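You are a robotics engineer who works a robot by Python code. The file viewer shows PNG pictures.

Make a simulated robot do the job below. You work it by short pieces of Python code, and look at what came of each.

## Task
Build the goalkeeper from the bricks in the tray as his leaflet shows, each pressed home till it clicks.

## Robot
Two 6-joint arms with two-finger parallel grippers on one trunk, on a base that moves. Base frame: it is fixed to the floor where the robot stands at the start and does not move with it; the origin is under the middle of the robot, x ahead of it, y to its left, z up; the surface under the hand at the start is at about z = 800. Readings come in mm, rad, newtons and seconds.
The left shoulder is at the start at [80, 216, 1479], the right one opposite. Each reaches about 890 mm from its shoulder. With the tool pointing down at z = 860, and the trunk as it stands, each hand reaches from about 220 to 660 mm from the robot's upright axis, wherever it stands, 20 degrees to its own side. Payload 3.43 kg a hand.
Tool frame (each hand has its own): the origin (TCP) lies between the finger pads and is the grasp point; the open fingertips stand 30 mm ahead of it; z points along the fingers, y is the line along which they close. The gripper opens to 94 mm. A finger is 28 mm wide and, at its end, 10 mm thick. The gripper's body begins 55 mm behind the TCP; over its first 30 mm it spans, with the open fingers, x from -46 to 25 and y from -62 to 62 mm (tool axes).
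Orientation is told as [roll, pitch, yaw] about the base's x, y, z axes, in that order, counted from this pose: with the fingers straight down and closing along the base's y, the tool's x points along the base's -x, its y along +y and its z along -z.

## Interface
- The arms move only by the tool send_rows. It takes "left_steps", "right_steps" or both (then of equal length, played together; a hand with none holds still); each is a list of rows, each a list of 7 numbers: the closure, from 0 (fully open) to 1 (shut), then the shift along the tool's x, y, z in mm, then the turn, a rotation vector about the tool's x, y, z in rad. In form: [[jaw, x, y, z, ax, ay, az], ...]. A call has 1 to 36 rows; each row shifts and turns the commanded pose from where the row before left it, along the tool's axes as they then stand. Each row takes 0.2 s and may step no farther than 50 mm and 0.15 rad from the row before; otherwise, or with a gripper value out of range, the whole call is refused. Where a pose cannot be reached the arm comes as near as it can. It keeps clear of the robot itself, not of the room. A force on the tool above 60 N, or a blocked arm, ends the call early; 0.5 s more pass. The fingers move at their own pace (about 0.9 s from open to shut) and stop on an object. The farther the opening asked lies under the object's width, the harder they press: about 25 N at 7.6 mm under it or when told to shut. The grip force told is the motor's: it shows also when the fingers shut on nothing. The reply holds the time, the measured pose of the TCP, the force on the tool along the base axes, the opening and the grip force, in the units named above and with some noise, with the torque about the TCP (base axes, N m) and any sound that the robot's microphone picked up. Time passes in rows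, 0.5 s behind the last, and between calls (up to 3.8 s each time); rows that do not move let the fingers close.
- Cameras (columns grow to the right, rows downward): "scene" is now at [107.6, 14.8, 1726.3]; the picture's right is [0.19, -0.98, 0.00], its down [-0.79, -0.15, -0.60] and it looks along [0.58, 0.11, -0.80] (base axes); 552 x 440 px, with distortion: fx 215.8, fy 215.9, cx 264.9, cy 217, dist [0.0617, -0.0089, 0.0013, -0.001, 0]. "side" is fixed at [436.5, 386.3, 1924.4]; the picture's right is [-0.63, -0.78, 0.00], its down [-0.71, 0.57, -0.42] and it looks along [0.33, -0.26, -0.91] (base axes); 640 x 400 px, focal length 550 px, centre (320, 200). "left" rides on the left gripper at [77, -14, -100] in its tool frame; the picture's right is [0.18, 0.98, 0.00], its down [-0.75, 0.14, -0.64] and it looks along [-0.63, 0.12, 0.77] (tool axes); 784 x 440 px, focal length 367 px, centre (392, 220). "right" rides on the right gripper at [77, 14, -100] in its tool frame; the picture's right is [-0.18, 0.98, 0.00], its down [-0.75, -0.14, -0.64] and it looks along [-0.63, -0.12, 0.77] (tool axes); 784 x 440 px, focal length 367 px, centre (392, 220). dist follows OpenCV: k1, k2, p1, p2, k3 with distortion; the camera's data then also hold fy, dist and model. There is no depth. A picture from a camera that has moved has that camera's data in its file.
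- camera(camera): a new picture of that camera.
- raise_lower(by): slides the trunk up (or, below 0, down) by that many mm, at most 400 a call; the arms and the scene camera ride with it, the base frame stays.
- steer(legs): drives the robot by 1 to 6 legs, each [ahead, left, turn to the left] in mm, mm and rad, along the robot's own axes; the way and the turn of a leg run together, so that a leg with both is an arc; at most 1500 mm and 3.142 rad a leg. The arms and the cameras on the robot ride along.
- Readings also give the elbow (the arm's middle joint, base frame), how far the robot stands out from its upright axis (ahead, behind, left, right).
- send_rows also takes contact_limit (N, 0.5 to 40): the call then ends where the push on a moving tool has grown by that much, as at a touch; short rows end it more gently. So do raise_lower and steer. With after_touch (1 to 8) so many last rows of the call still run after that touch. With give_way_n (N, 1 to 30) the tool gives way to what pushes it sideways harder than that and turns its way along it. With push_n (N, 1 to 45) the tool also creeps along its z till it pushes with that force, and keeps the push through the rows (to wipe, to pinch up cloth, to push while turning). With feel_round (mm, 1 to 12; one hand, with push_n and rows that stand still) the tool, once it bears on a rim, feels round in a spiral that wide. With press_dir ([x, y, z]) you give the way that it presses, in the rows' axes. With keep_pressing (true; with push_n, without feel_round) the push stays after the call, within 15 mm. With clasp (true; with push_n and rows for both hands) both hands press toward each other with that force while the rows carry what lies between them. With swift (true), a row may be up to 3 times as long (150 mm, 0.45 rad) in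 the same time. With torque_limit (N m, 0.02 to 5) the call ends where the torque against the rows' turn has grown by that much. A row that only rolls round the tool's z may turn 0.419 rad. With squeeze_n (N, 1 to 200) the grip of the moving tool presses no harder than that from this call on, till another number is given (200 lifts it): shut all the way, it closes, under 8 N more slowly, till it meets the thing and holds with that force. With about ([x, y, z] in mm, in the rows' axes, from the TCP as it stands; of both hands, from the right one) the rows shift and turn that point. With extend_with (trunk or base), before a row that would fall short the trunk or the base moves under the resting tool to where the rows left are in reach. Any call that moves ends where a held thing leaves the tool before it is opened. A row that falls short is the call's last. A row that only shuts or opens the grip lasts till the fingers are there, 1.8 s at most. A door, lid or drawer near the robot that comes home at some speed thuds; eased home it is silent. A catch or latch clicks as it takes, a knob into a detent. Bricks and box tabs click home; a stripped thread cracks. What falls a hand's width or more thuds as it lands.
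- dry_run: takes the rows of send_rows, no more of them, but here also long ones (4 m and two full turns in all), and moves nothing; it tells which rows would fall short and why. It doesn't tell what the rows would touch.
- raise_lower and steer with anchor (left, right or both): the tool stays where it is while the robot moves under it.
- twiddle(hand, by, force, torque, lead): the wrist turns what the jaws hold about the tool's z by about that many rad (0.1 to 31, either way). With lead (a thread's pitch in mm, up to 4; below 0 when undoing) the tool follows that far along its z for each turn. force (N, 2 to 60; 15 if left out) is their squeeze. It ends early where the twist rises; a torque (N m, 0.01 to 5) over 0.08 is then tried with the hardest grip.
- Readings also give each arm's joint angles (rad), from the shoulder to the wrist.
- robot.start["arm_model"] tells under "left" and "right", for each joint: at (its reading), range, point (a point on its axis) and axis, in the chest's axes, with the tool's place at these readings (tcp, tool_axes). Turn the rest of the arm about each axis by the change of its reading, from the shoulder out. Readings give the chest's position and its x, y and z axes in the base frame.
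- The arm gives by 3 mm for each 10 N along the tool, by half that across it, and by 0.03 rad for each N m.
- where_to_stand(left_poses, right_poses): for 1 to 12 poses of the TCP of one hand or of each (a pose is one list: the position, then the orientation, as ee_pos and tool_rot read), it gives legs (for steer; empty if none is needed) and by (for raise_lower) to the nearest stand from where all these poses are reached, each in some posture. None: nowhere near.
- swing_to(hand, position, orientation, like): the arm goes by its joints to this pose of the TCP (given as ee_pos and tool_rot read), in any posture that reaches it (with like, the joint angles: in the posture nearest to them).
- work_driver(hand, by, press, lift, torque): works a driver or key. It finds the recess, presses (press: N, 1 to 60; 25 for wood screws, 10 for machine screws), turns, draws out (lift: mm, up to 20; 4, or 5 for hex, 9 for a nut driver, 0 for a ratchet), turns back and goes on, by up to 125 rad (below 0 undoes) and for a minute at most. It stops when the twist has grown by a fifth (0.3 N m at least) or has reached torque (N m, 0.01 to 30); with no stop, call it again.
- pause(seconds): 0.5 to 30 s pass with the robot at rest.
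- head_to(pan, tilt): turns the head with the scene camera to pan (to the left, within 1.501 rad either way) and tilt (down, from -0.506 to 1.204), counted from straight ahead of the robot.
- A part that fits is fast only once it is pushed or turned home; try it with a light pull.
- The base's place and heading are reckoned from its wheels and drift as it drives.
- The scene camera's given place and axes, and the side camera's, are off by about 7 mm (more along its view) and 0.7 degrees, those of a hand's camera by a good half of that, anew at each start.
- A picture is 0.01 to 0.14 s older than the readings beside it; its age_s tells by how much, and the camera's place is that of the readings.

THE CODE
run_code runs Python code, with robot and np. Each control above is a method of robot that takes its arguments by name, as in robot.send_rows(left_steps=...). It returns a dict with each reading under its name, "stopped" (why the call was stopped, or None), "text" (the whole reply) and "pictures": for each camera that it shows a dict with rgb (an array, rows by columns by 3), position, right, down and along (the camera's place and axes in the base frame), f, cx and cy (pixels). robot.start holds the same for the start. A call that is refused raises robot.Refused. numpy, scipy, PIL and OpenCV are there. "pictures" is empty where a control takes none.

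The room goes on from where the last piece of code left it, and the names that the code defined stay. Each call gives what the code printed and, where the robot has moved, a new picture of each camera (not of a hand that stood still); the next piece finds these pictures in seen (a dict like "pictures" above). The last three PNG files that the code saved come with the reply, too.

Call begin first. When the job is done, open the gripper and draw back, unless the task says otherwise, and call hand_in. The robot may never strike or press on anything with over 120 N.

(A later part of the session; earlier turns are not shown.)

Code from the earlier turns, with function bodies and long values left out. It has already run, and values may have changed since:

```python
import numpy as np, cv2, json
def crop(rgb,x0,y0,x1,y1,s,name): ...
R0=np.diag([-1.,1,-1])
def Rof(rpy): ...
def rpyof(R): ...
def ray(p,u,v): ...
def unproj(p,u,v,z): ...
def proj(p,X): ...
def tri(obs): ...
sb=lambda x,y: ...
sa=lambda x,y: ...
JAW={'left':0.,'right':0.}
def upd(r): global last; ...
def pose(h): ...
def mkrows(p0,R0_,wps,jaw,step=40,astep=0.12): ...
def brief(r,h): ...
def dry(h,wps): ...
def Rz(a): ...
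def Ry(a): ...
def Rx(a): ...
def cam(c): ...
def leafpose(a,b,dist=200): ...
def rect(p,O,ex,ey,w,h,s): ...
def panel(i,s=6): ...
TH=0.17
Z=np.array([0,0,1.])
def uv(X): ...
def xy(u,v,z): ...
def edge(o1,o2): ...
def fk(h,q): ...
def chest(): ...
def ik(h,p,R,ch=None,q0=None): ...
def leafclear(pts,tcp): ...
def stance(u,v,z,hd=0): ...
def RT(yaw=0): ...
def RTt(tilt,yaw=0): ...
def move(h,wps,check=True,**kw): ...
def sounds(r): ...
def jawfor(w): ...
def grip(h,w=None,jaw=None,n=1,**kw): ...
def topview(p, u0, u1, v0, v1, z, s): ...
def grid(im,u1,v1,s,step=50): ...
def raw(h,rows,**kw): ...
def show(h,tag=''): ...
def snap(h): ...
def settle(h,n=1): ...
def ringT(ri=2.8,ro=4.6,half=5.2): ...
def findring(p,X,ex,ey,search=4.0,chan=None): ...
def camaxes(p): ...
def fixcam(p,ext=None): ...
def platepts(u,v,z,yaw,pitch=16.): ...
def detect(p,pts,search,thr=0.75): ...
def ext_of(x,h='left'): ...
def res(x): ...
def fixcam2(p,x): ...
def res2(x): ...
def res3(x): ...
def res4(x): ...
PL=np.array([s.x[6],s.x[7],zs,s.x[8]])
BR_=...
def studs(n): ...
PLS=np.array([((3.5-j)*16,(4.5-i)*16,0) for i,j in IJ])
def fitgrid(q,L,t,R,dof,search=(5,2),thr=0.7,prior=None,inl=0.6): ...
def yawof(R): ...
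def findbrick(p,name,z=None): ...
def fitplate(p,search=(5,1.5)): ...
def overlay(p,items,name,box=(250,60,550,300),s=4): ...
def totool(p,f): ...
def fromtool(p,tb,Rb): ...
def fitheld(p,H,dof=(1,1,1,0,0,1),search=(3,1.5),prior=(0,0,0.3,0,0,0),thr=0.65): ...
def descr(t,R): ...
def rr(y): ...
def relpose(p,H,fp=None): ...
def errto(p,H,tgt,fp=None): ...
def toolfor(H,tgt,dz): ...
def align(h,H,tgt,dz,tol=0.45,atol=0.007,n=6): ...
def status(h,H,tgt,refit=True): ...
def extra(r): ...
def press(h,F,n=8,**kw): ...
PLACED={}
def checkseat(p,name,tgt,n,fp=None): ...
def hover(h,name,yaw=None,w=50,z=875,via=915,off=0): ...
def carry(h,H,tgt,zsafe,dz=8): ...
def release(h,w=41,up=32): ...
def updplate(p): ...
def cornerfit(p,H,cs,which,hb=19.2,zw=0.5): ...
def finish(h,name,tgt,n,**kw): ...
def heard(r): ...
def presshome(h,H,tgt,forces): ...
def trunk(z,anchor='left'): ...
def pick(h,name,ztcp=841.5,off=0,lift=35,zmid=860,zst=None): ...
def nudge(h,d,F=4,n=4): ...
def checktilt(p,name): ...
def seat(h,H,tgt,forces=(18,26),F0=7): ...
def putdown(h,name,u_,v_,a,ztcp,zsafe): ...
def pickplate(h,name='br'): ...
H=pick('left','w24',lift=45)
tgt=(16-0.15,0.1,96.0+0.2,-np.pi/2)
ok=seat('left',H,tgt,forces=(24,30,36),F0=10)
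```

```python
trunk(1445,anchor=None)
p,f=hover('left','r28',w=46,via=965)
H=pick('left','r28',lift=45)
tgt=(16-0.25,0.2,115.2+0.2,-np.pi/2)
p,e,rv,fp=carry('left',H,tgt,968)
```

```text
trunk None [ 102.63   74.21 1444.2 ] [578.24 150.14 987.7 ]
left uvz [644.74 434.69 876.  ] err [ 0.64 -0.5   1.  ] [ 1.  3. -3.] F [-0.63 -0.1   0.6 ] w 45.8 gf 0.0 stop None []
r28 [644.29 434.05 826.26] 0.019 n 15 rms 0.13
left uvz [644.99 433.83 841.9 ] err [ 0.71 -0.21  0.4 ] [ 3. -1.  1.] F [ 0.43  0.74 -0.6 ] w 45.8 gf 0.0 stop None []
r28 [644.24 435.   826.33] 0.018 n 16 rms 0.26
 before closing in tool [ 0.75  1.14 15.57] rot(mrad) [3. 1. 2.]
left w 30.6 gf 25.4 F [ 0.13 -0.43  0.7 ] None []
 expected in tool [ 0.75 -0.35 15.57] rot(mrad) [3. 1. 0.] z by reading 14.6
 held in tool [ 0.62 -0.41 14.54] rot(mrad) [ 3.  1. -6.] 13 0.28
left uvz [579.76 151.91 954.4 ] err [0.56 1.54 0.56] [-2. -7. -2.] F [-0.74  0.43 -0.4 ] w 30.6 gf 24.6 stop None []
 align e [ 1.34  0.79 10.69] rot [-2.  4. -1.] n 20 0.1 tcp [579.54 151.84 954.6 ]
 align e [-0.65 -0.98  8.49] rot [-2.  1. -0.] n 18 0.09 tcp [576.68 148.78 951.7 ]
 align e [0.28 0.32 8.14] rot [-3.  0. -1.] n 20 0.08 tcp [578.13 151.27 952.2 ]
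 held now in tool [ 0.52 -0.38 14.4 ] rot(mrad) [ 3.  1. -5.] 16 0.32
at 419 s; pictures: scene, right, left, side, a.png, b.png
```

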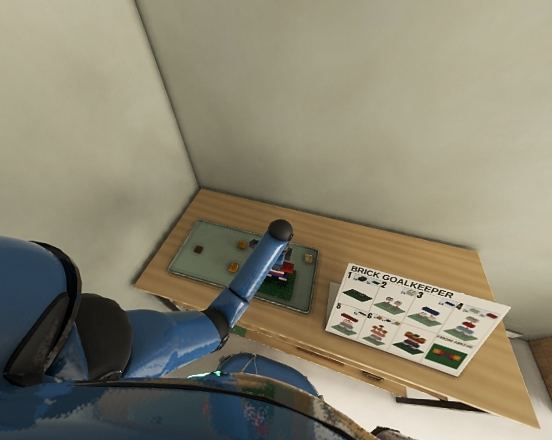

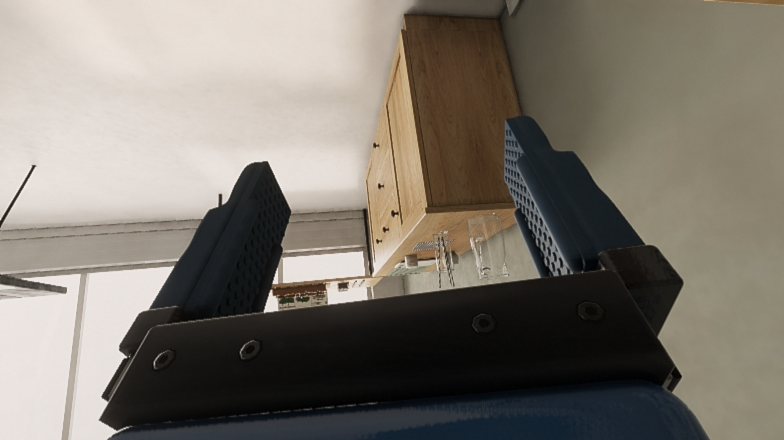

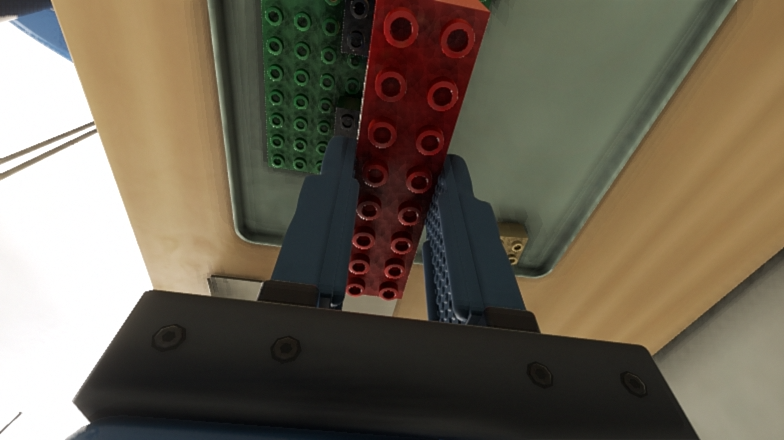

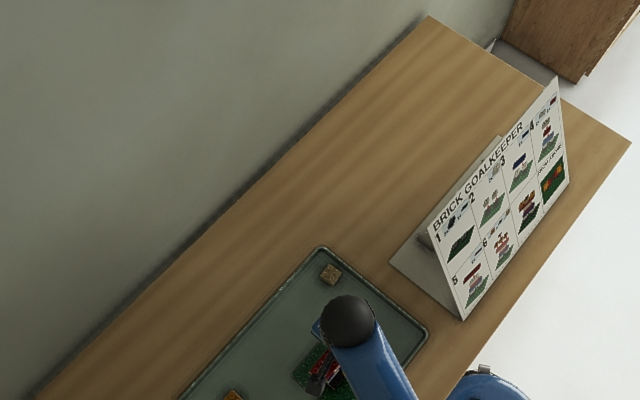

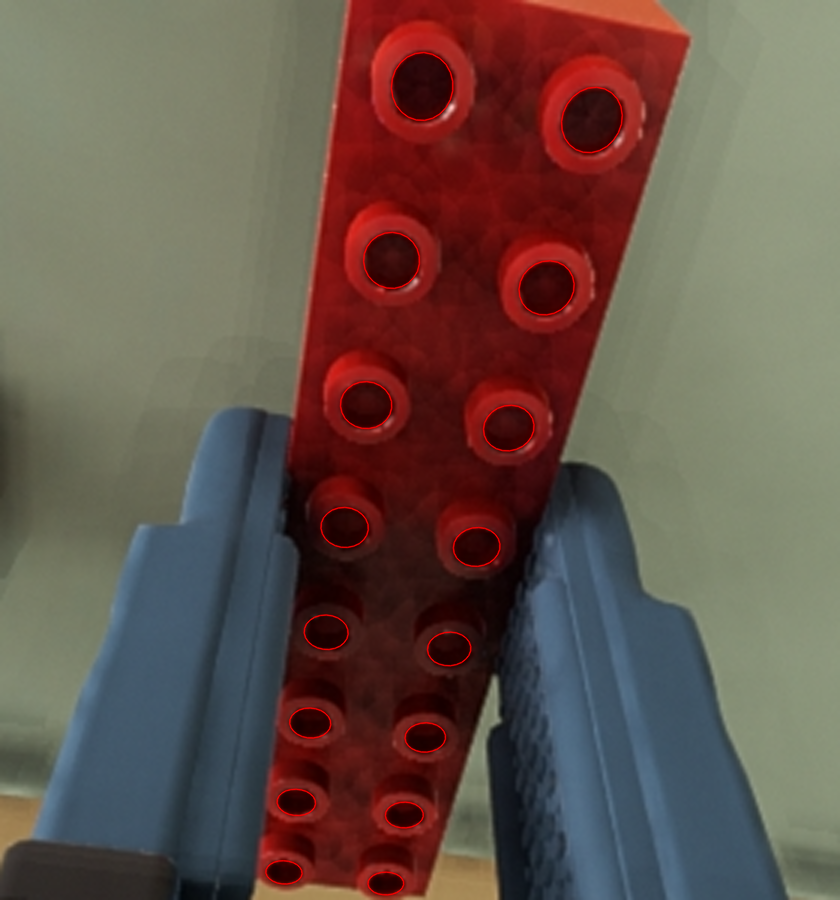

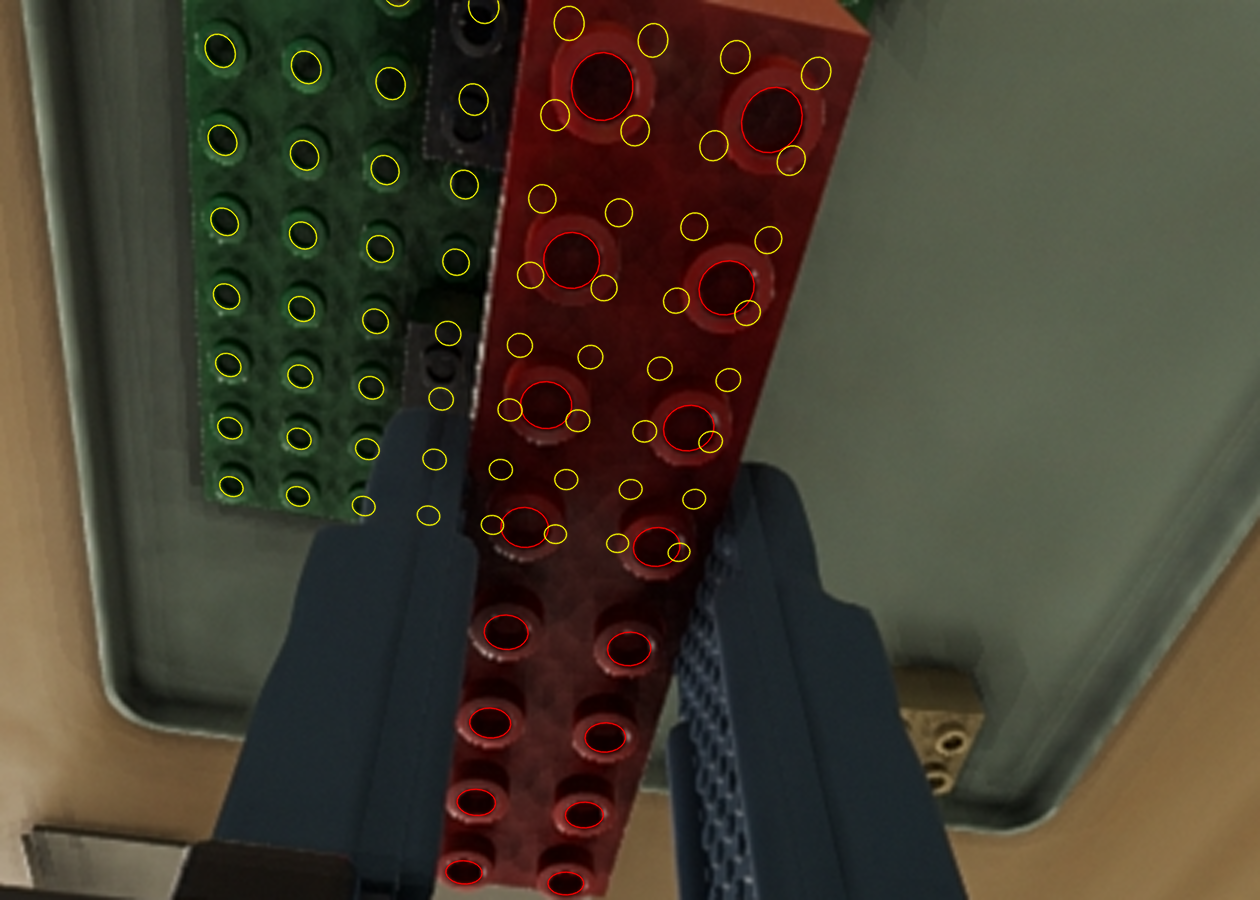

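```python
ok=seat('left',H,tgt,forces=(24,30,36),F0=10);print(ok)
if ok:
    r=press('left',30,n=6)
    p=finish('left','r28',(16,0,115.2,-np.pi/2),8,up=32);checktilt(p,'r28')
```

```text
left uvz [577.05 152.07 947.3 ] err [-1.08  0.79  8.1 ] [ 2.  0. -2.] F [0.22 0.67 0.8 ] w 30.6 gf 24.8 stop stopped in row 7 (left hand): the force on the tool changed by as much as was asked; the c []
 status e [ 0.13 -0.19  3.71] rot [-1.  3.  2.] plate [562.37 152.63 813.46] 0.0118 n 20
press 4 [577.03 151.97 947.2 ] F [-0.21  0.54  5.2 ] T [0.03, 0.03, -0.03] w 30.6 []
 status e [ 0.23 -0.15  3.63] rot [-1.  4.  2.] plate [562.32 152.52 813.43] 0.0113 n 20
press 10 [577.03 151.97 947.1 ] F [-0.8   1.25  9.4 ] T [0.05, 0.06, -0.04] w 30.5 []
 status e [ 0.2  -0.09  3.31] rot [-2.  2.  2.] plate [562.13 152.52 813.68] 0.0123 n 20
press 24 [577.66 150.95 943.3 ] F [-2.78  3.93 24.2 ] T [0.11, 0.22, -0.04] w 30.7 ['heard: click']
 status e [ 0.14 -0.23  0.31] rot [ 0. -2.  2.] plate [562.46 151.59 812.93] 0.0122 n 20
True
press 30 [577.84 150.81 943.  ] F [-3.73  4.29 28.9 ] T [0.09, 0.24, 0.01] w 30.7 []
press 2 [577.4  151.19 943.1 ] F [-0.62  0.51  0.9 ] T [0.04, -0.07, -0.06] w 30.7 []
 open 40.6 [577.4  151.19 943.  ] [-0.18  0.74  0.8 ] []
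left uvz [577.96 150.89 975.  ] err [ 0.56 -0.3   0.  ] [0. 0. 0.] F [0.64 0.19 0.6 ] w 40.6 gf 0.0 stop None []
[]
 seat r28 [ 0.22 -0.21  0.66] yaw 1 n 15 0.13 plate [562.47 151.36 812.85] 0.0123
 tilt r28 [ 0.18 -0.06  1.01] [ 5.3 -0.8  1.2] 15 0.08
at 430 s; pictures: scene, left, side
```

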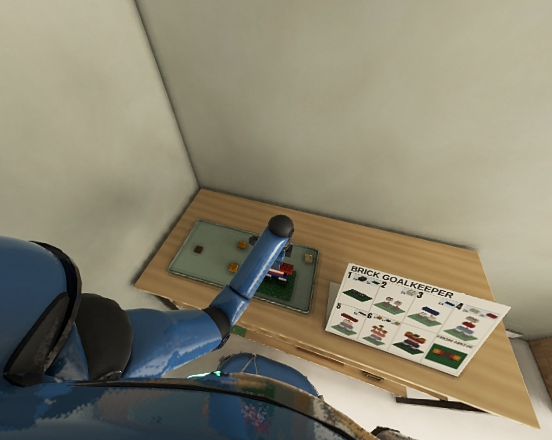

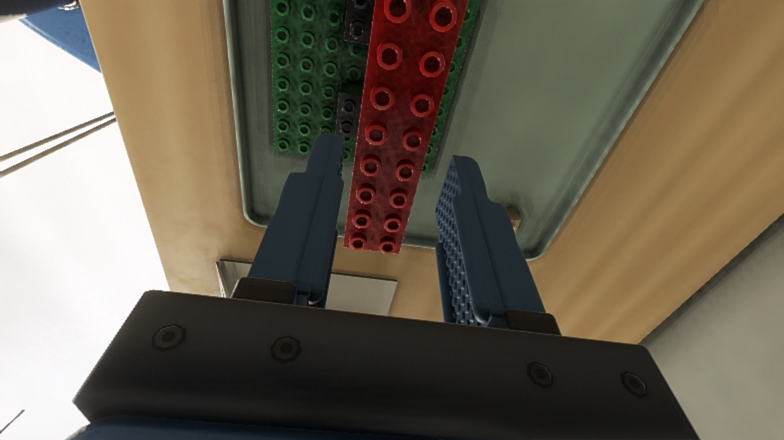

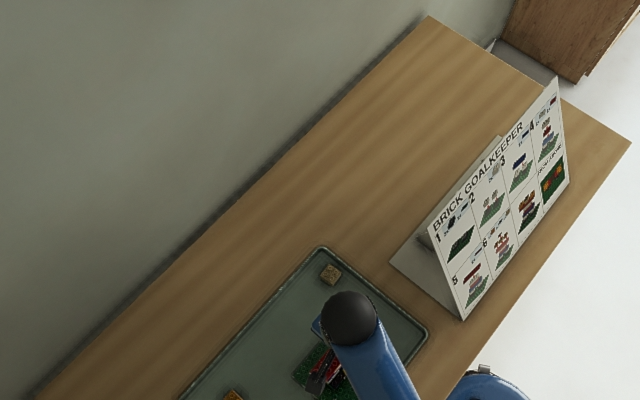

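```python
REF=[PLS]
def addref(name,dz=0):
    t_,n_=PLACED[name];REF.append(studs(n_)@Rz(t_[3]).T+np.array(t_[:3])+[0,0,dz])
def fitplate(p,search=(4,1.5)):
    L=np.vstack(REF)
    f=fitgrid(fixcam(p),L,xy(*PL[:3]),Rz(TH+PL[3]),[1]*6,search=search,thr=0.72,inl=0.55)
    f['ntop']=int((f['obs'][:,0]>=80).sum());return f
addref('r28',0.3)
fp=fitplate(p);print(fp['n'],fp['ntop'],fp['rms'],uv(fp['t']));updplate(p)
trunk(1472,anchor=None)
p,f=hover('left','o2',w=46,via=990)
H=pick('left','o2')
tgt=(16,48,134.4+0.3,np.pi/2)
p,e,rv,fp=carry('left',H,tgt,988);print(fp['ntop'])
```

```text
33 15 0.10516196622700345 [562.54 151.56 813.39]
trunk None [ 100.68   74.03 1471.3 ] [ 577.99  151.09 1003.8 ]
left uvz [675.37 344.2  874.7 ] err [-0.93  0.34 -0.3 ] [ 0.  4. -3.] F [-0.23 -0.16  0.3 ] w 45.5 gf 0.1 stop None []
o2 [675.79 343.7  825.37] -0.017 n 4 rms 0.07
left uvz [677.13 344.41 841.7 ] err [1.34 0.71 0.2 ] [-2.  6. -4.] F [ 1.18 -0.2   1.1 ] w 45.5 gf 0.1 stop None []
o2 [676.81 343.07 826.86] -0.016 n 4 rms 0.17
 before closing in tool [ 0.2  -1.31 14.84] rot(mrad) [-2. -6. -5.]
left w 30.4 gf 25.3 F [0.53 0.11 0.2 ] None []
 expected in tool [ 0.2  -0.35 14.84] rot(mrad) [-2. -6.  0.] z by reading 15.0
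left uvz [578.24 198.64 971.7 ] err [ 0.7  -1.41 -1.74] [ 2.  0. -1.] F [-0.43  0.48  0.3 ] w 30.4 gf 25.2 stop None []
 align e [ 0.44 -0.45  8.81] rot [ -0. -12.   2.] n 24 0.23 tcp [578.06 198.77 971.4 ]
6
at 447 s; pictures: scene, right, left, side, a.png, b.png
```

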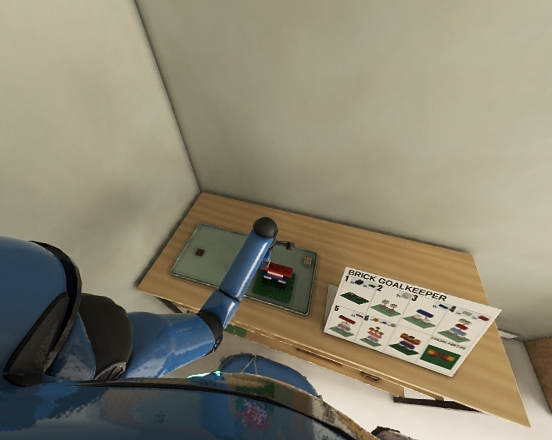

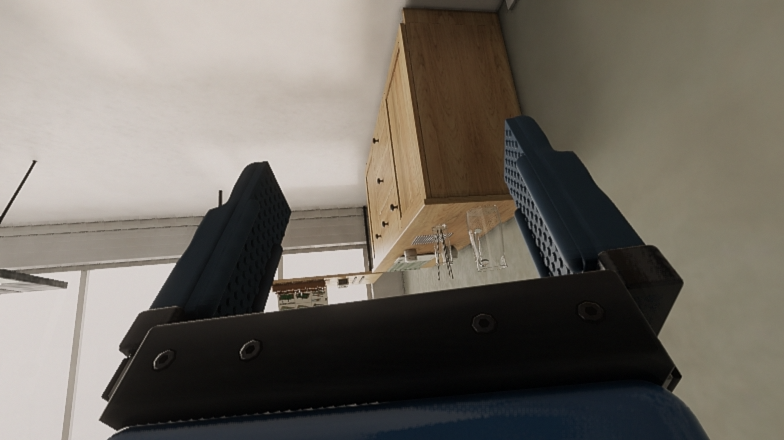

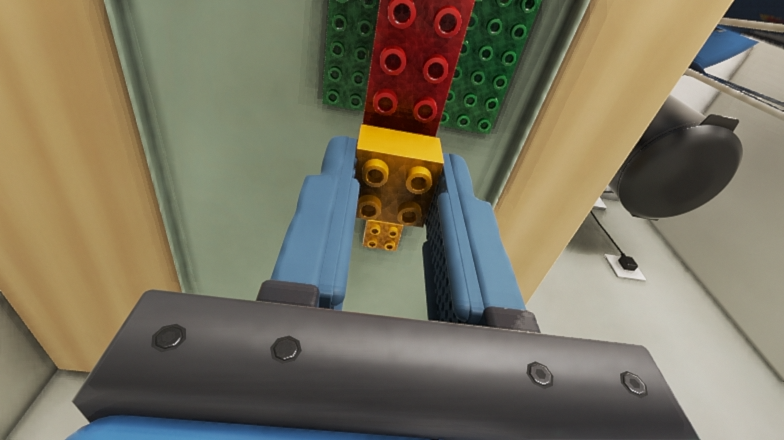

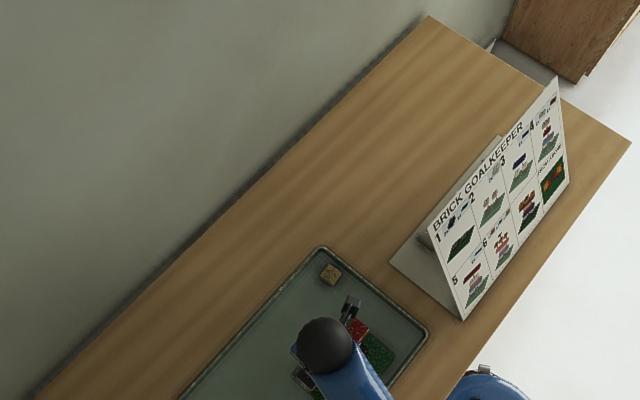

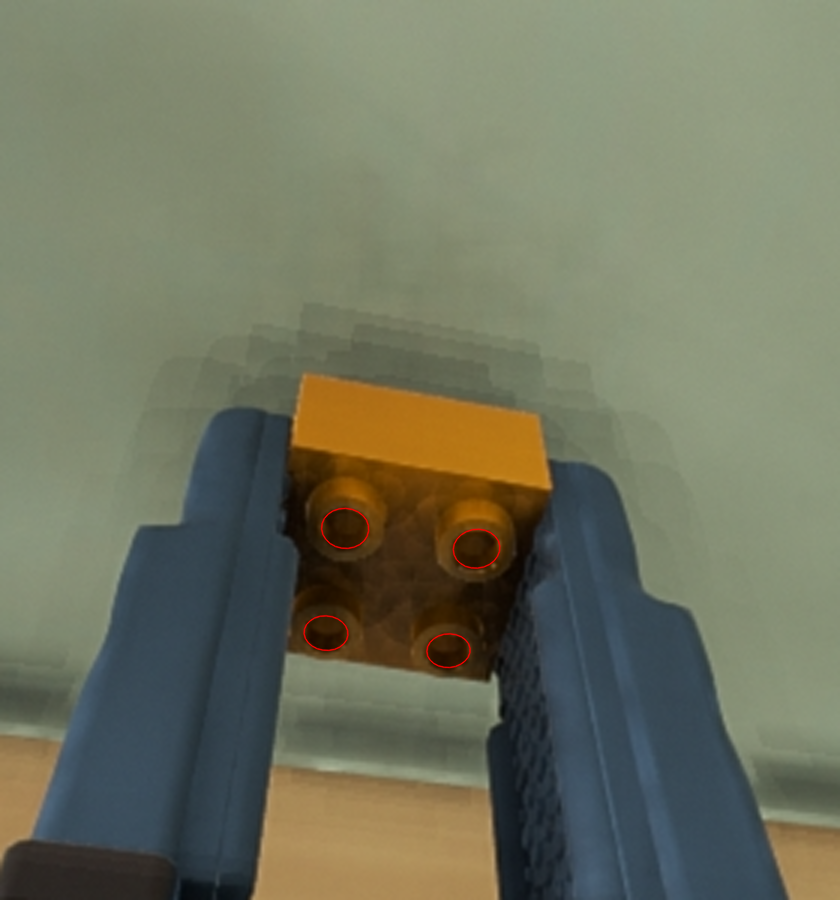

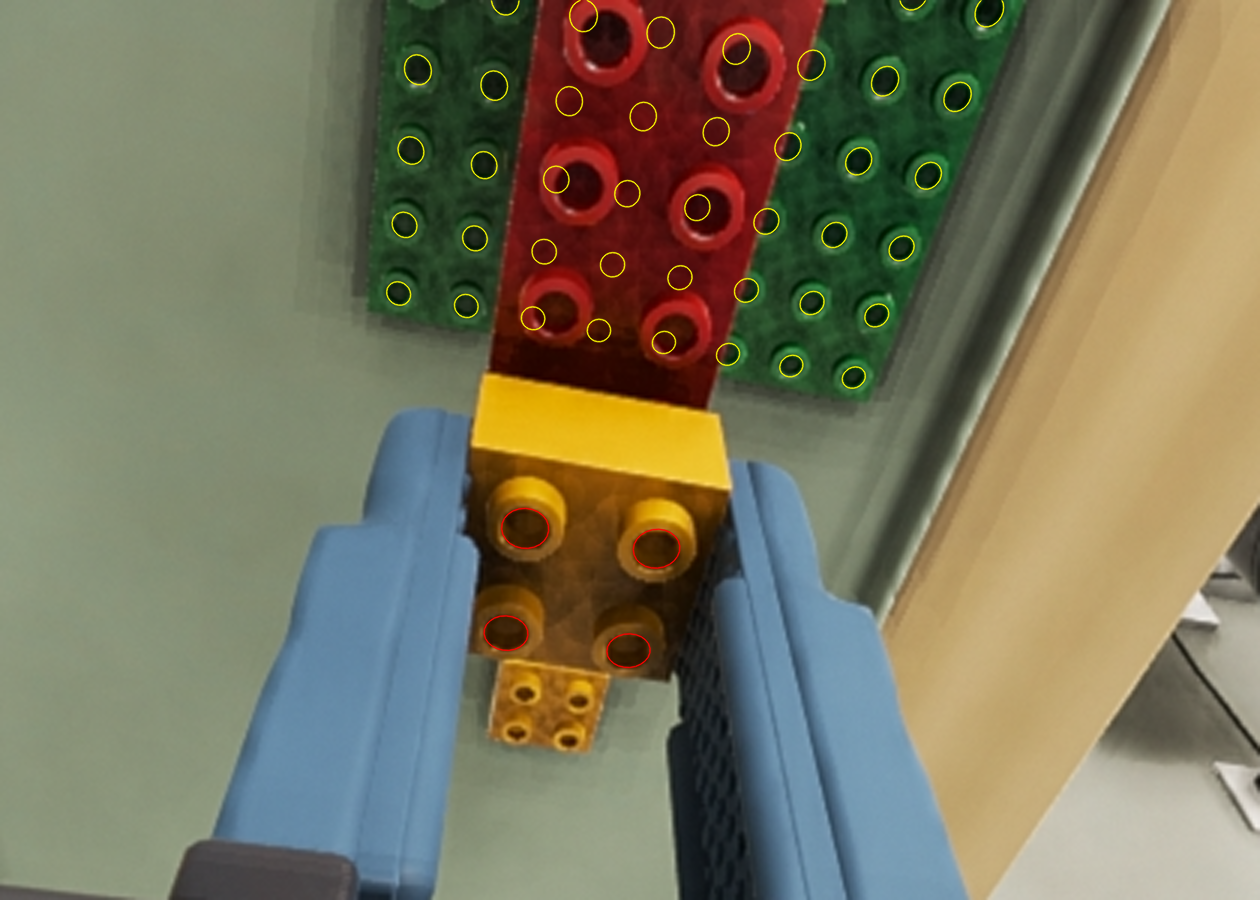

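```python
PB=p
p,e,rv,fp=align('left',H,tgt,8,tol=0.35,n=4)
ok=seat('left',H,tgt,forces=(),F0=7);print(ok)
p,fp,e=status('left',H,tgt,False)
crop(p['rgb'],320,80,500,240,6,'a.png')
for z in (0,300,400): print(uv(unproj(fixcam(PB),680,165,z)))
```

```text
align e [ 0.45 -0.46  8.73] rot [  0. -12.   2.] n 23 0.2 tcp [578.06 198.77 971.4 ]
 align e [-0.04  0.03  8.37] rot [-3. -3.  2.] n 24 0.2 tcp [576.57 199.53 971.7 ]
left uvz [575.97 199.02 967.8 ] err [-0.59 -0.51  9.1 ] [-0.  2. -0.] F [ 0.38 -0.17  0.1 ] w 30.4 gf 25.0 stop stopped in row 6 (left hand): the force on the tool changed by as much as was asked; the c []
 status e [-0.53 -0.43  4.07] rot [-2. -3.  2.] plate [559.95 151.09 814.31] 0.0123 n 23
press 4 [575.97 199.02 967.7 ] F [ 0.36 -0.26  3.5 ] T [0.05, -0.04, -0.02] w 30.4 []
 status e [-0.53 -0.46  3.91] rot [-0. -7.  2.] plate [559.96 151.15 814.37] 0.0129 n 23
nudge [0.58 0.5  0.  ] [575.94 199.44 967.7 ] F [-0.11  0.53  3.4 ] []
 status e [-0.53 -0.06  3.92] rot [-1. -7.  2.] plate [559.93 151.24 814.33] 0.0131 n 23
nudge [0.58 0.07 0.  ] [577.33 201.02 965.4 ] F [-0.57  1.42  2.7 ] []
 status e [0.35 0.36 2.91] rot [-2. -4.  1.] plate [560.59 152.17 813.1 ] 0.0111 n 24
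press 7 [577.22 200.94 965.  ] F [-0.97  0.88  7.5 ] T [0.01, 0.01, -0.01] w 30.4 []
 status e [0.34 0.35 2.51] rot [-1. -5.  1.] plate [560.68 152.29 813.02] 0.0124 n 23
False
 status e [0.34 0.35 2.51] rot [-1. -5.  1.] plate [560.68 152.29 813.02] 0.0124 n 23
[-480.2   556.41    0.  ]
[-178.19  433.79  300.  ]
[-77.52 392.91 400.  ]
at 455 s; pictures: scene, left, side, a.png
```

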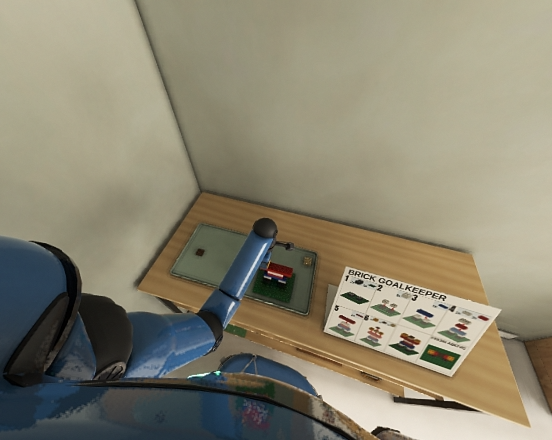

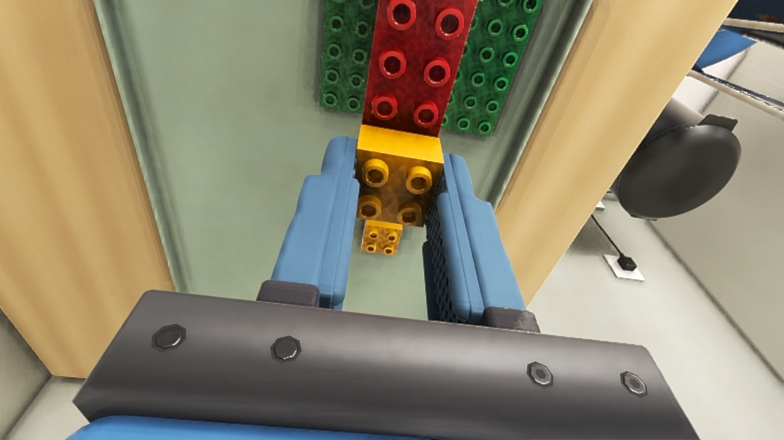

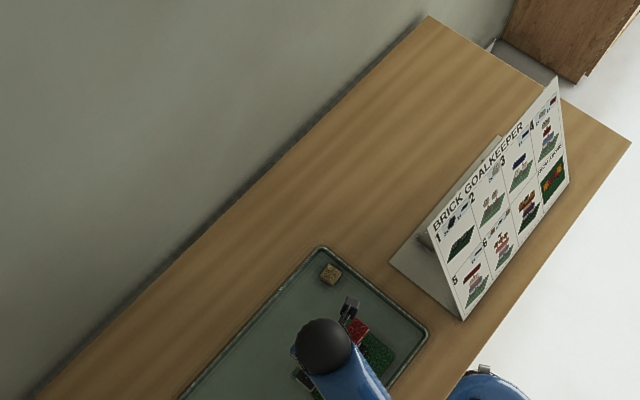

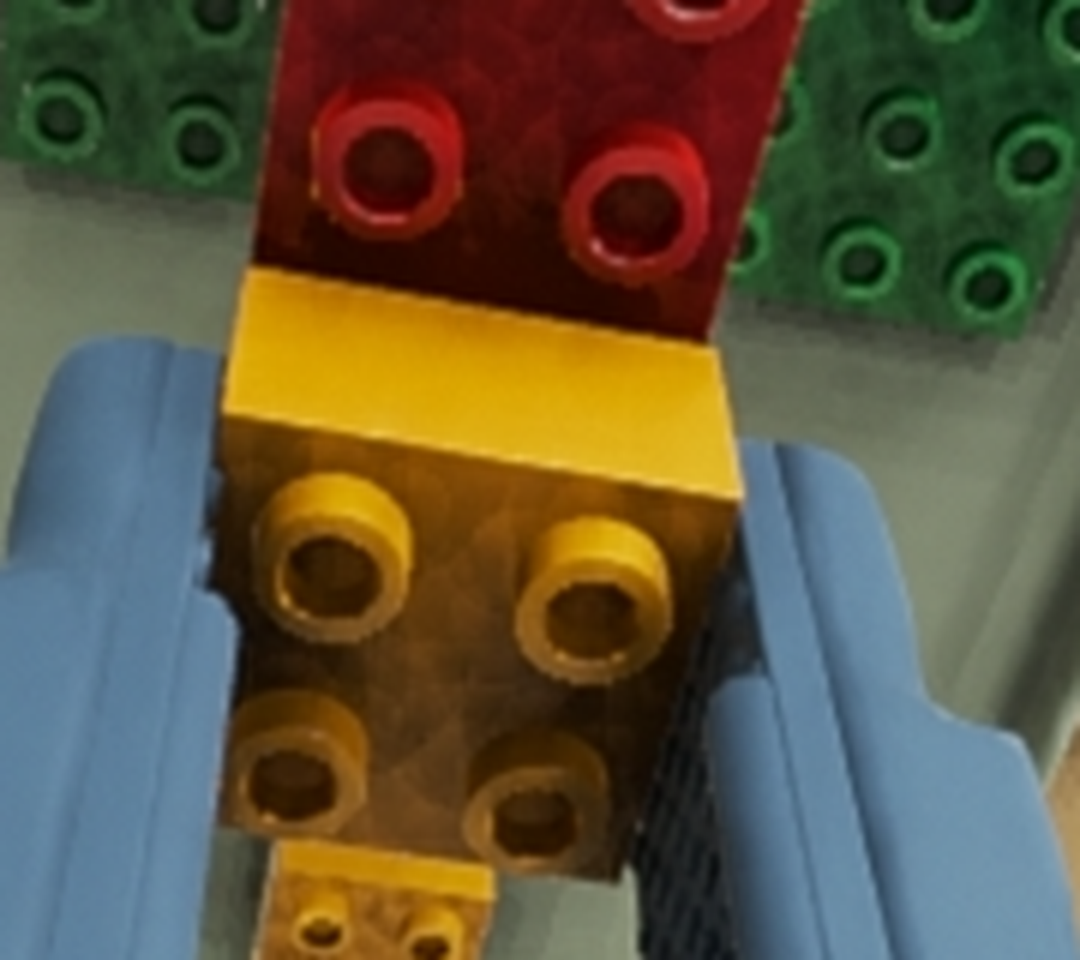

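```python
p=finish('left','o2',(16,48,134.4,np.pi/2),2,up=38)
p,f=hover('left','o1',w=46,via=1002)
H=pick('left','o1')
tgt=(16,-48,134.4+0.3,-np.pi/2)
p,e,rv,fp=carry('left',H,tgt,1008);print(fp['ntop'])
```

```text
press 2 [577.32 200.92 965.1 ] F [-0.11  0.53  1.8 ] T [0.01, -0.04, -0.03] w 30.4 []
 open 40.8 [577.84 200.43 963.7 ] [-0.21  0.54 -0.4 ] []
left uvz [ 577.99  200.71 1003.5 ] err [0.15 0.28 1.8 ] [-1. -3. -1.] F [-0.72 -0.08  0.3 ] w 40.8 gf 0.1 stop None []
[]
 seat o2 [0.15 0.76 2.22] yaw -1 n 4 0.05 plate [560.37 151.52 814.37] 0.011
left uvz [561.25 338.43 875.2 ] err [ 1.01 -0.98  0.2 ] [ 3.  8. -5.] F [0.86 0.26 0.5 ] w 45.5 gf 0.1 stop None []
o1 [559.94 339.22 826.53] 0.001 n 4 rms 0.08
left uvz [559.85 337.96 841.5 ] err [-0.09 -1.27  0.  ] [-3. -3.  7.] F [-0.59  0.71 -0.8 ] w 45.5 gf 0.0 stop None []
o1 [560.5  338.25 826.51] 0.016 n 3 rms 0.2
 before closing in tool [-0.61  0.33 15.  ] rot(mrad) [-3.  3. -8.]
left w 30.5 gf 25.0 F [-0.99  0.17  0.2 ] None []
 expected in tool [-0.61 -0.35 15.  ] rot(mrad) [-3.  2. -0.] z by reading 13.7
Traceback (most recent call last):
  File "code68", line 6, in <module>
    p,e,rv,fp=carry('left',H,tgt,1008);print(fp['ntop'])
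              ~~~~~^^^^^^^^^^^^^^^^^^^
  File "code45", line 28, in carry
    move(h,wps,step=25,astep=0.1,quiet=True)
    ~~~~^^^^^^^^^^^^^^^^^^^^^^^^^^^^^^^^^^^^
  File "code16", line 7, in move
    if e>0.5 or abs(q[5])>1.995 or q[3]<0.3: raise RuntimeError(f'unreachable {uv(p)} q={q} e={e}')
                                             ^^^^^^^^^^^^^^^^^^^^^^^^^^^^^^^^^^^^^^^^^^^^^^^^^^^^^^
RuntimeError: unreachable [ 559.69  340.01 1008.  ] q=[ 0.14  0.11  0.    1.89  0.   -2.   -0.12] e=1.2980204428495213e-13
at 467 s; pictures: scene, left, side, a.png
```

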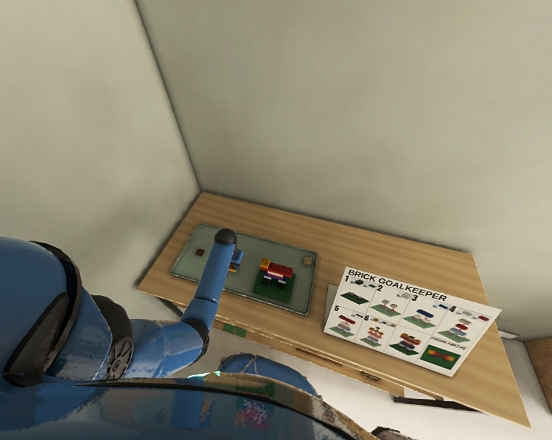

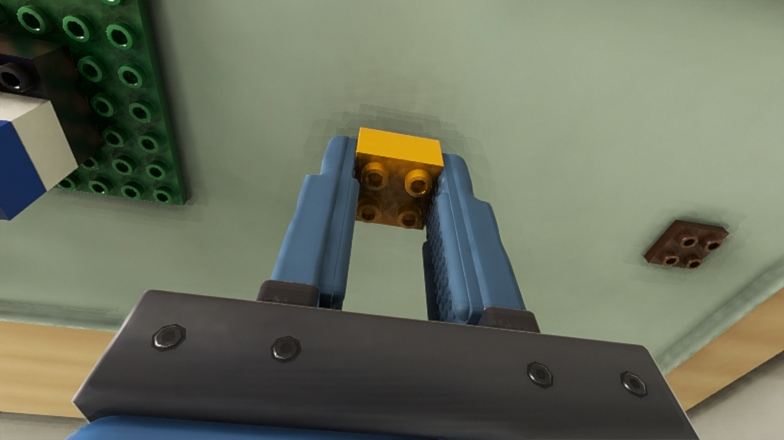

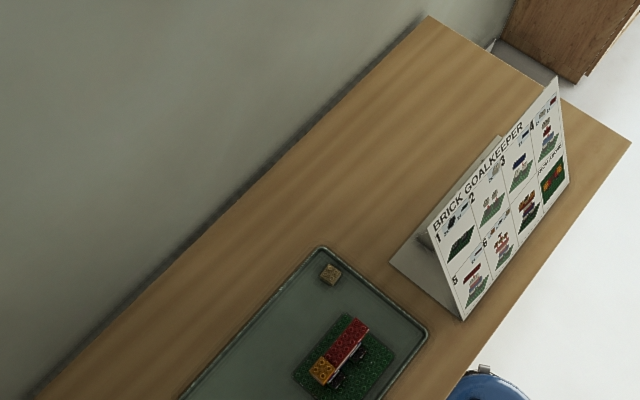

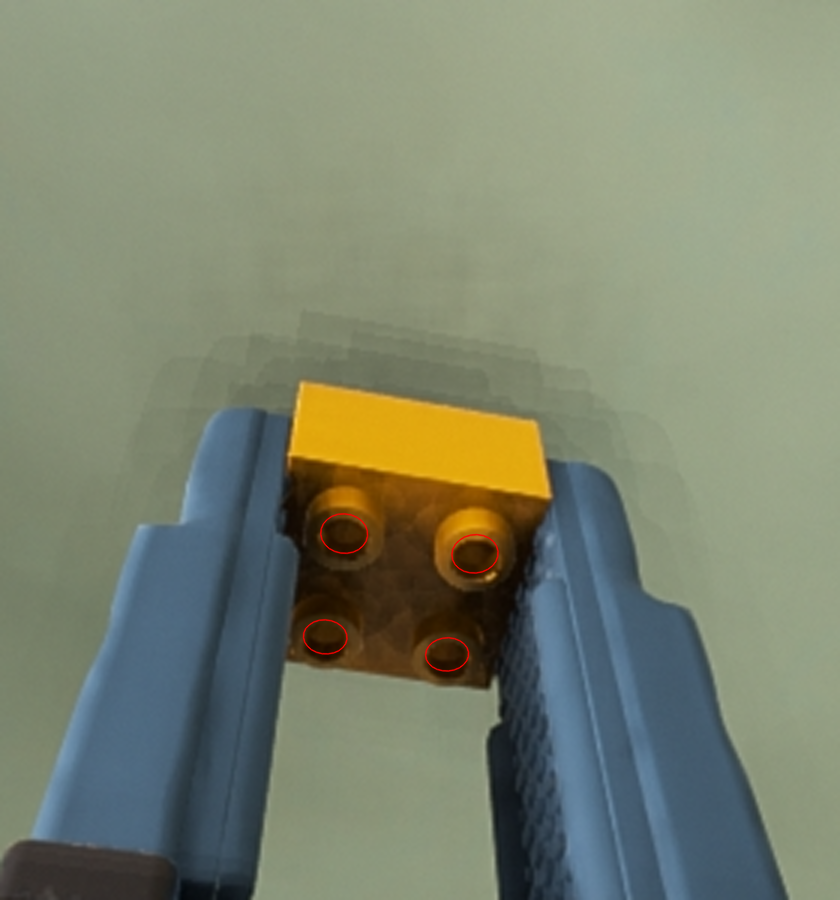

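```python
trunk(1496,anchor=None)
H['t']=np.array([-0.2,-0.35,14.4])
p,e,rv,fp=carry('left',H,tgt,1008);print(fp['ntop'])
p,e,rv,fp=align('left',H,tgt,8,tol=0.35,n=4)
ok=seat('left',H,tgt,forces=(),F0=7);print(ok)
p,fp,e=status('left',H,tgt,False)
crop(p['rgb'],320,80,500,240,6,'a.png')
```

```text
trunk None [ 101.52   74.8  1493.1 ] [559.02 339.62 900.2 ]
left uvz [577.58 103.17 974.5 ] err [ 0.29 -0.76  1.5 ] [ 0. -3. -0.] F [-0.21 -0.06  0.7 ] w 30.5 gf 25.4 stop None []
 align e [ 0.15  0.67 10.43] rot [-3.  3. -2.] n 18 0.15 tcp [578.11 104.5  974.3 ]
 align e [ 0.51 -0.41  8.49] rot [-3.  2. -2.] n 19 0.19 tcp [578.74 103.99 971.2 ]
 align e [-0.69  0.24  7.92] rot [-3.  3. -2.] n 18 0.18 tcp [577.39 104.42 970.8 ]
 align e [0.55 0.42 7.64] rot [-3.  2. -2.] n 18 0.2 tcp [578.92 104.46 970.7 ]
 align e [-0.42  0.03  8.4 ] rot [-3.  3. -2.] n 19 0.19 tcp [577.34 103.52 970.5 ]
 held now in tool [-1.51 -0.3  14.71] rot(mrad) [-3.  2.  0.] 3 0.32
6
 align e [-0.42  0.03  8.4 ] rot [-3.  3. -2.] n 19 0.19 tcp [577.34 103.52 970.5 ]
 align e [0.42 0.11 7.96] rot [-3.  2. -2.] n 19 0.14 tcp [579.99 104.79 969.7 ]
 align e [0.36 0.07 7.74] rot [-3.  3. -2.] n 19 0.18 tcp [579.89 104.8  969.7 ]
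 align e [-0.31 -0.37  8.15] rot [-3.  3. -2.] n 18 0.19 tcp [578.36 103.55 970.5 ]
left uvz [577.32 103.42 967.2 ] err [-1.04 -0.13  9.7 ] [0. 0. 0.] F [-1.15 -0.21  1.3 ] w 30.5 gf 25.2 stop stopped in row 7 (left hand): the force on the tool changed by as much as was asked; the c []
 status e [-0.21 -1.03  3.09] rot [-3.  3. -3.] plate [561.4  152.42 815.06] 0.0135 n 16
press 4 [577.3  103.32 967.2 ] F [0.13 0.18 3.1 ] T [0.03, 0.02, -0.02] w 30.5 []
 status e [-0.02 -1.07  3.35] rot [-1.  3. -1.] plate [561.22 152.39 814.8 ] 0.0119 n 18
press 7 [577.28 103.22 967.1 ] F [0.7 1.1 8.5] T [0.14, 0.08, -0.03] w 30.5 []
 status e [-0.02 -1.03  3.39] rot [-2.  3. -1.] plate [561.18 152.47 814.74] 0.0122 n 18
False
 status e [-0.03 -1.03  3.42] rot [-2.  3. -1.] plate [561.17 152.47 814.71] 0.0122 n 18
at 485 s; pictures: scene, right, left, side, b.png, a.png
```

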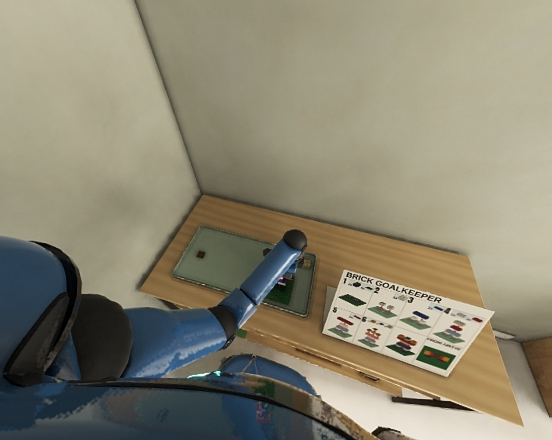

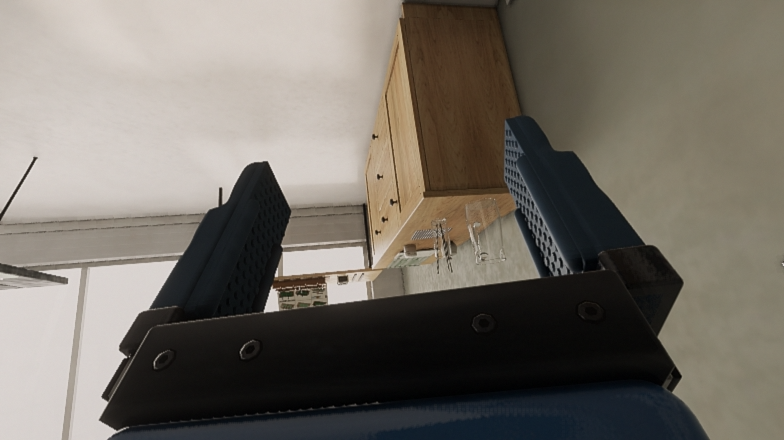

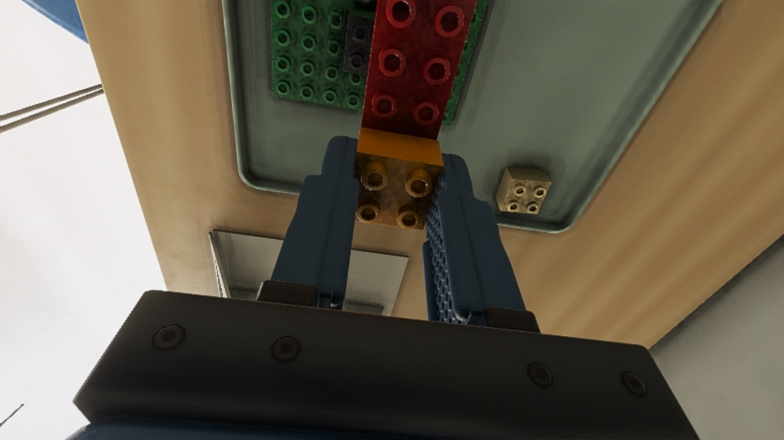

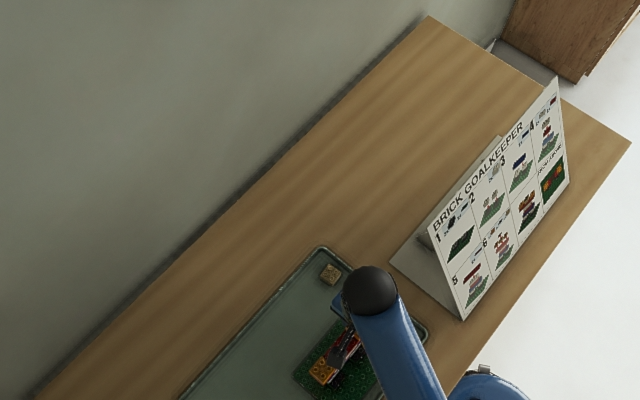

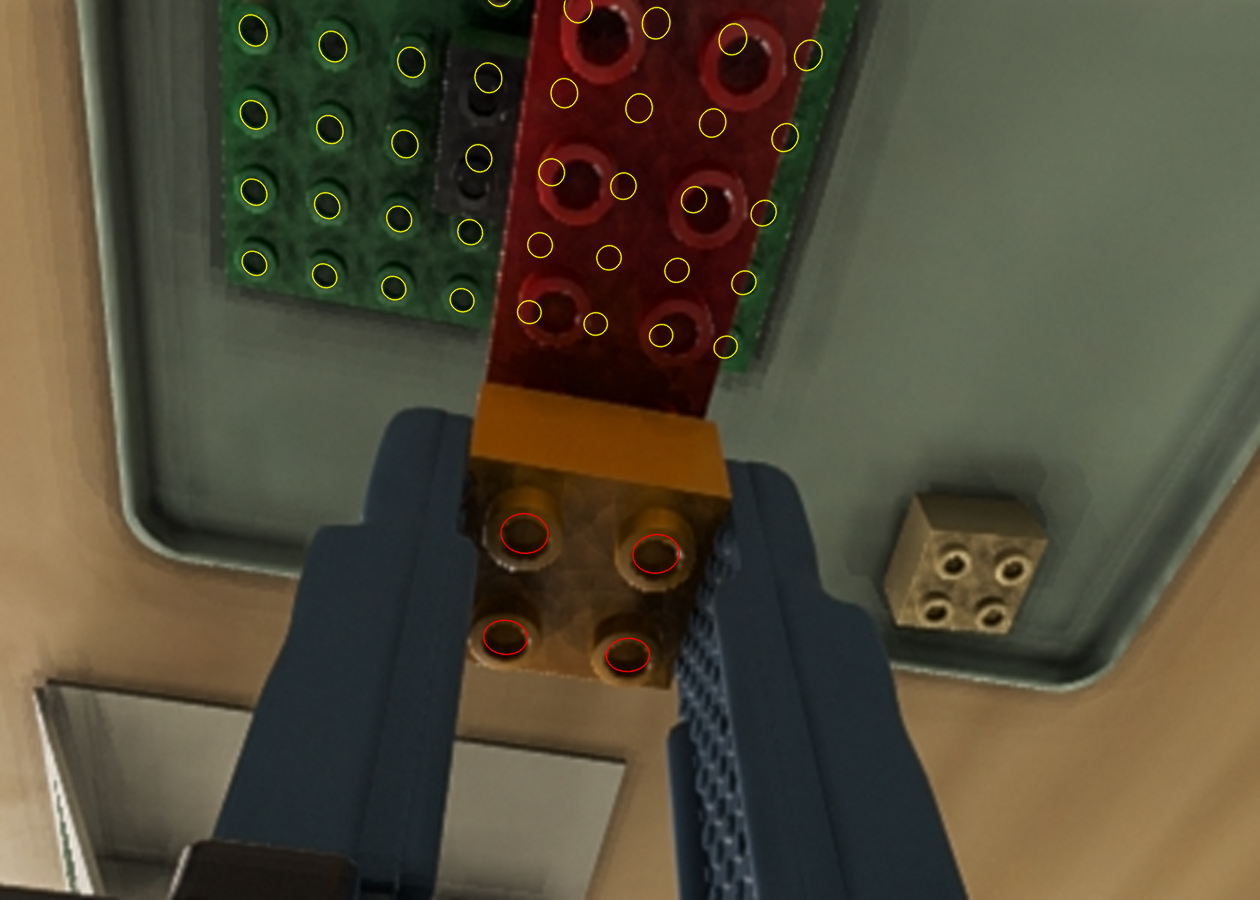

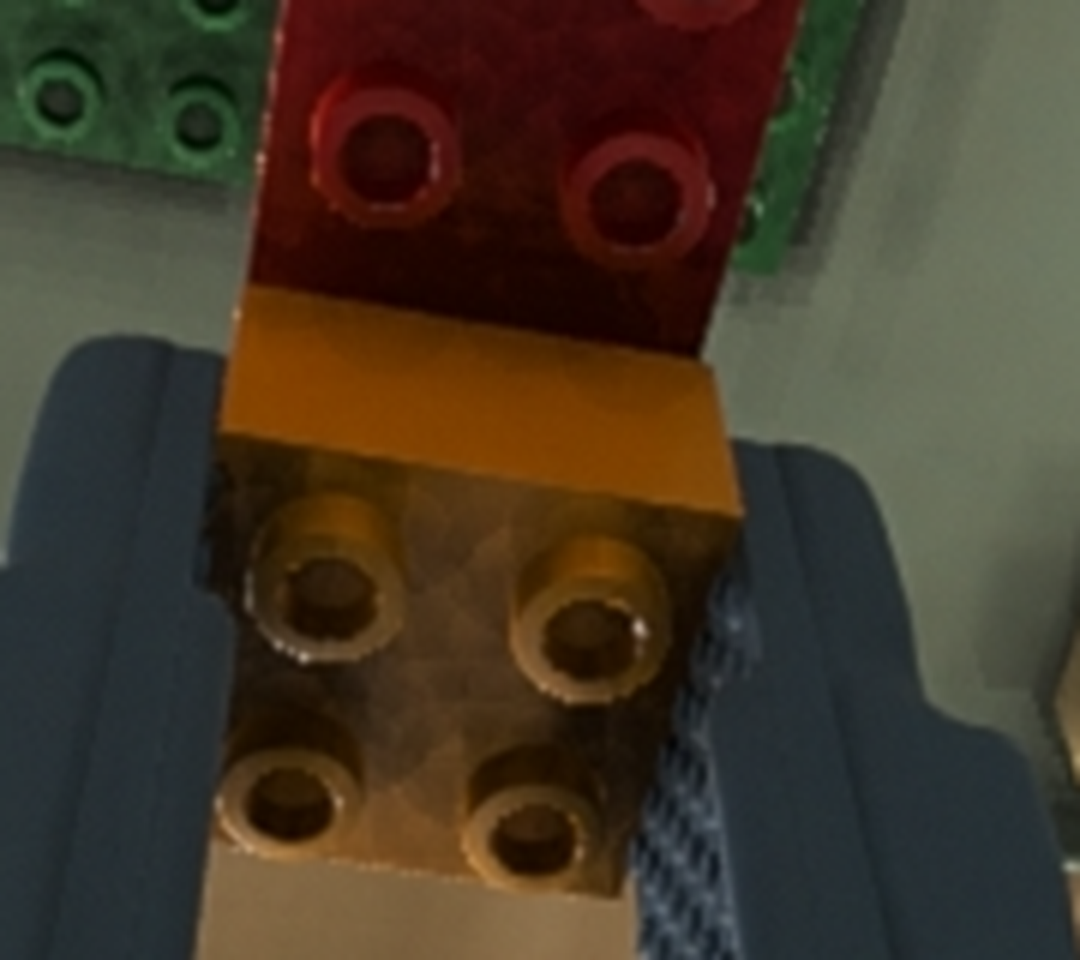

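```python
r=press('left',3,n=4)
r=nudge('left',xy(0,1.5,0),F=3);p,fp,e=status('left',H,tgt,False)
if e[2]>2.9:
    r=nudge('left',xy(-e[0]*0.5,0.7,0),F=3);p,fp,e=status('left',H,tgt,False)
r=press('left',7,n=6);p,fp,e=status('left',H,tgt)
crop(p['rgb'],320,80,500,240,6,'a.png')
```

```text
press 3 [577.25 103.63 967.2 ] F [ 0.16 -0.23  3.6 ] T [-0.01, 0.01, 0.0] w 30.5 []
nudge [-0.   1.5  0. ] [578.72 104.5  965.  ] F [ 0.57 -1.42  2.8 ] []
 status e [0.02 0.42 2.71] rot [-3.  2.  1.] plate [562.72 151.89 813.17] 0.0078 n 17
press 7 [578.72 104.5  964.6 ] F [-0.45 -1.44  7.4 ] T [-0.07, 0.0, 0.0] w 30.5 []
 status e [-0.    0.47  2.32] rot [-5.  0.  1.] plate [562.63 151.92 813.21] 0.01 n 18
  held in tool [-1.48 -0.3  14.68] rot(mrad) [-3.  2.  1.] 3 0.35 -> e [ 0.05 -0.81  2.05]
at 489 s; pictures: scene, side, a.png
```

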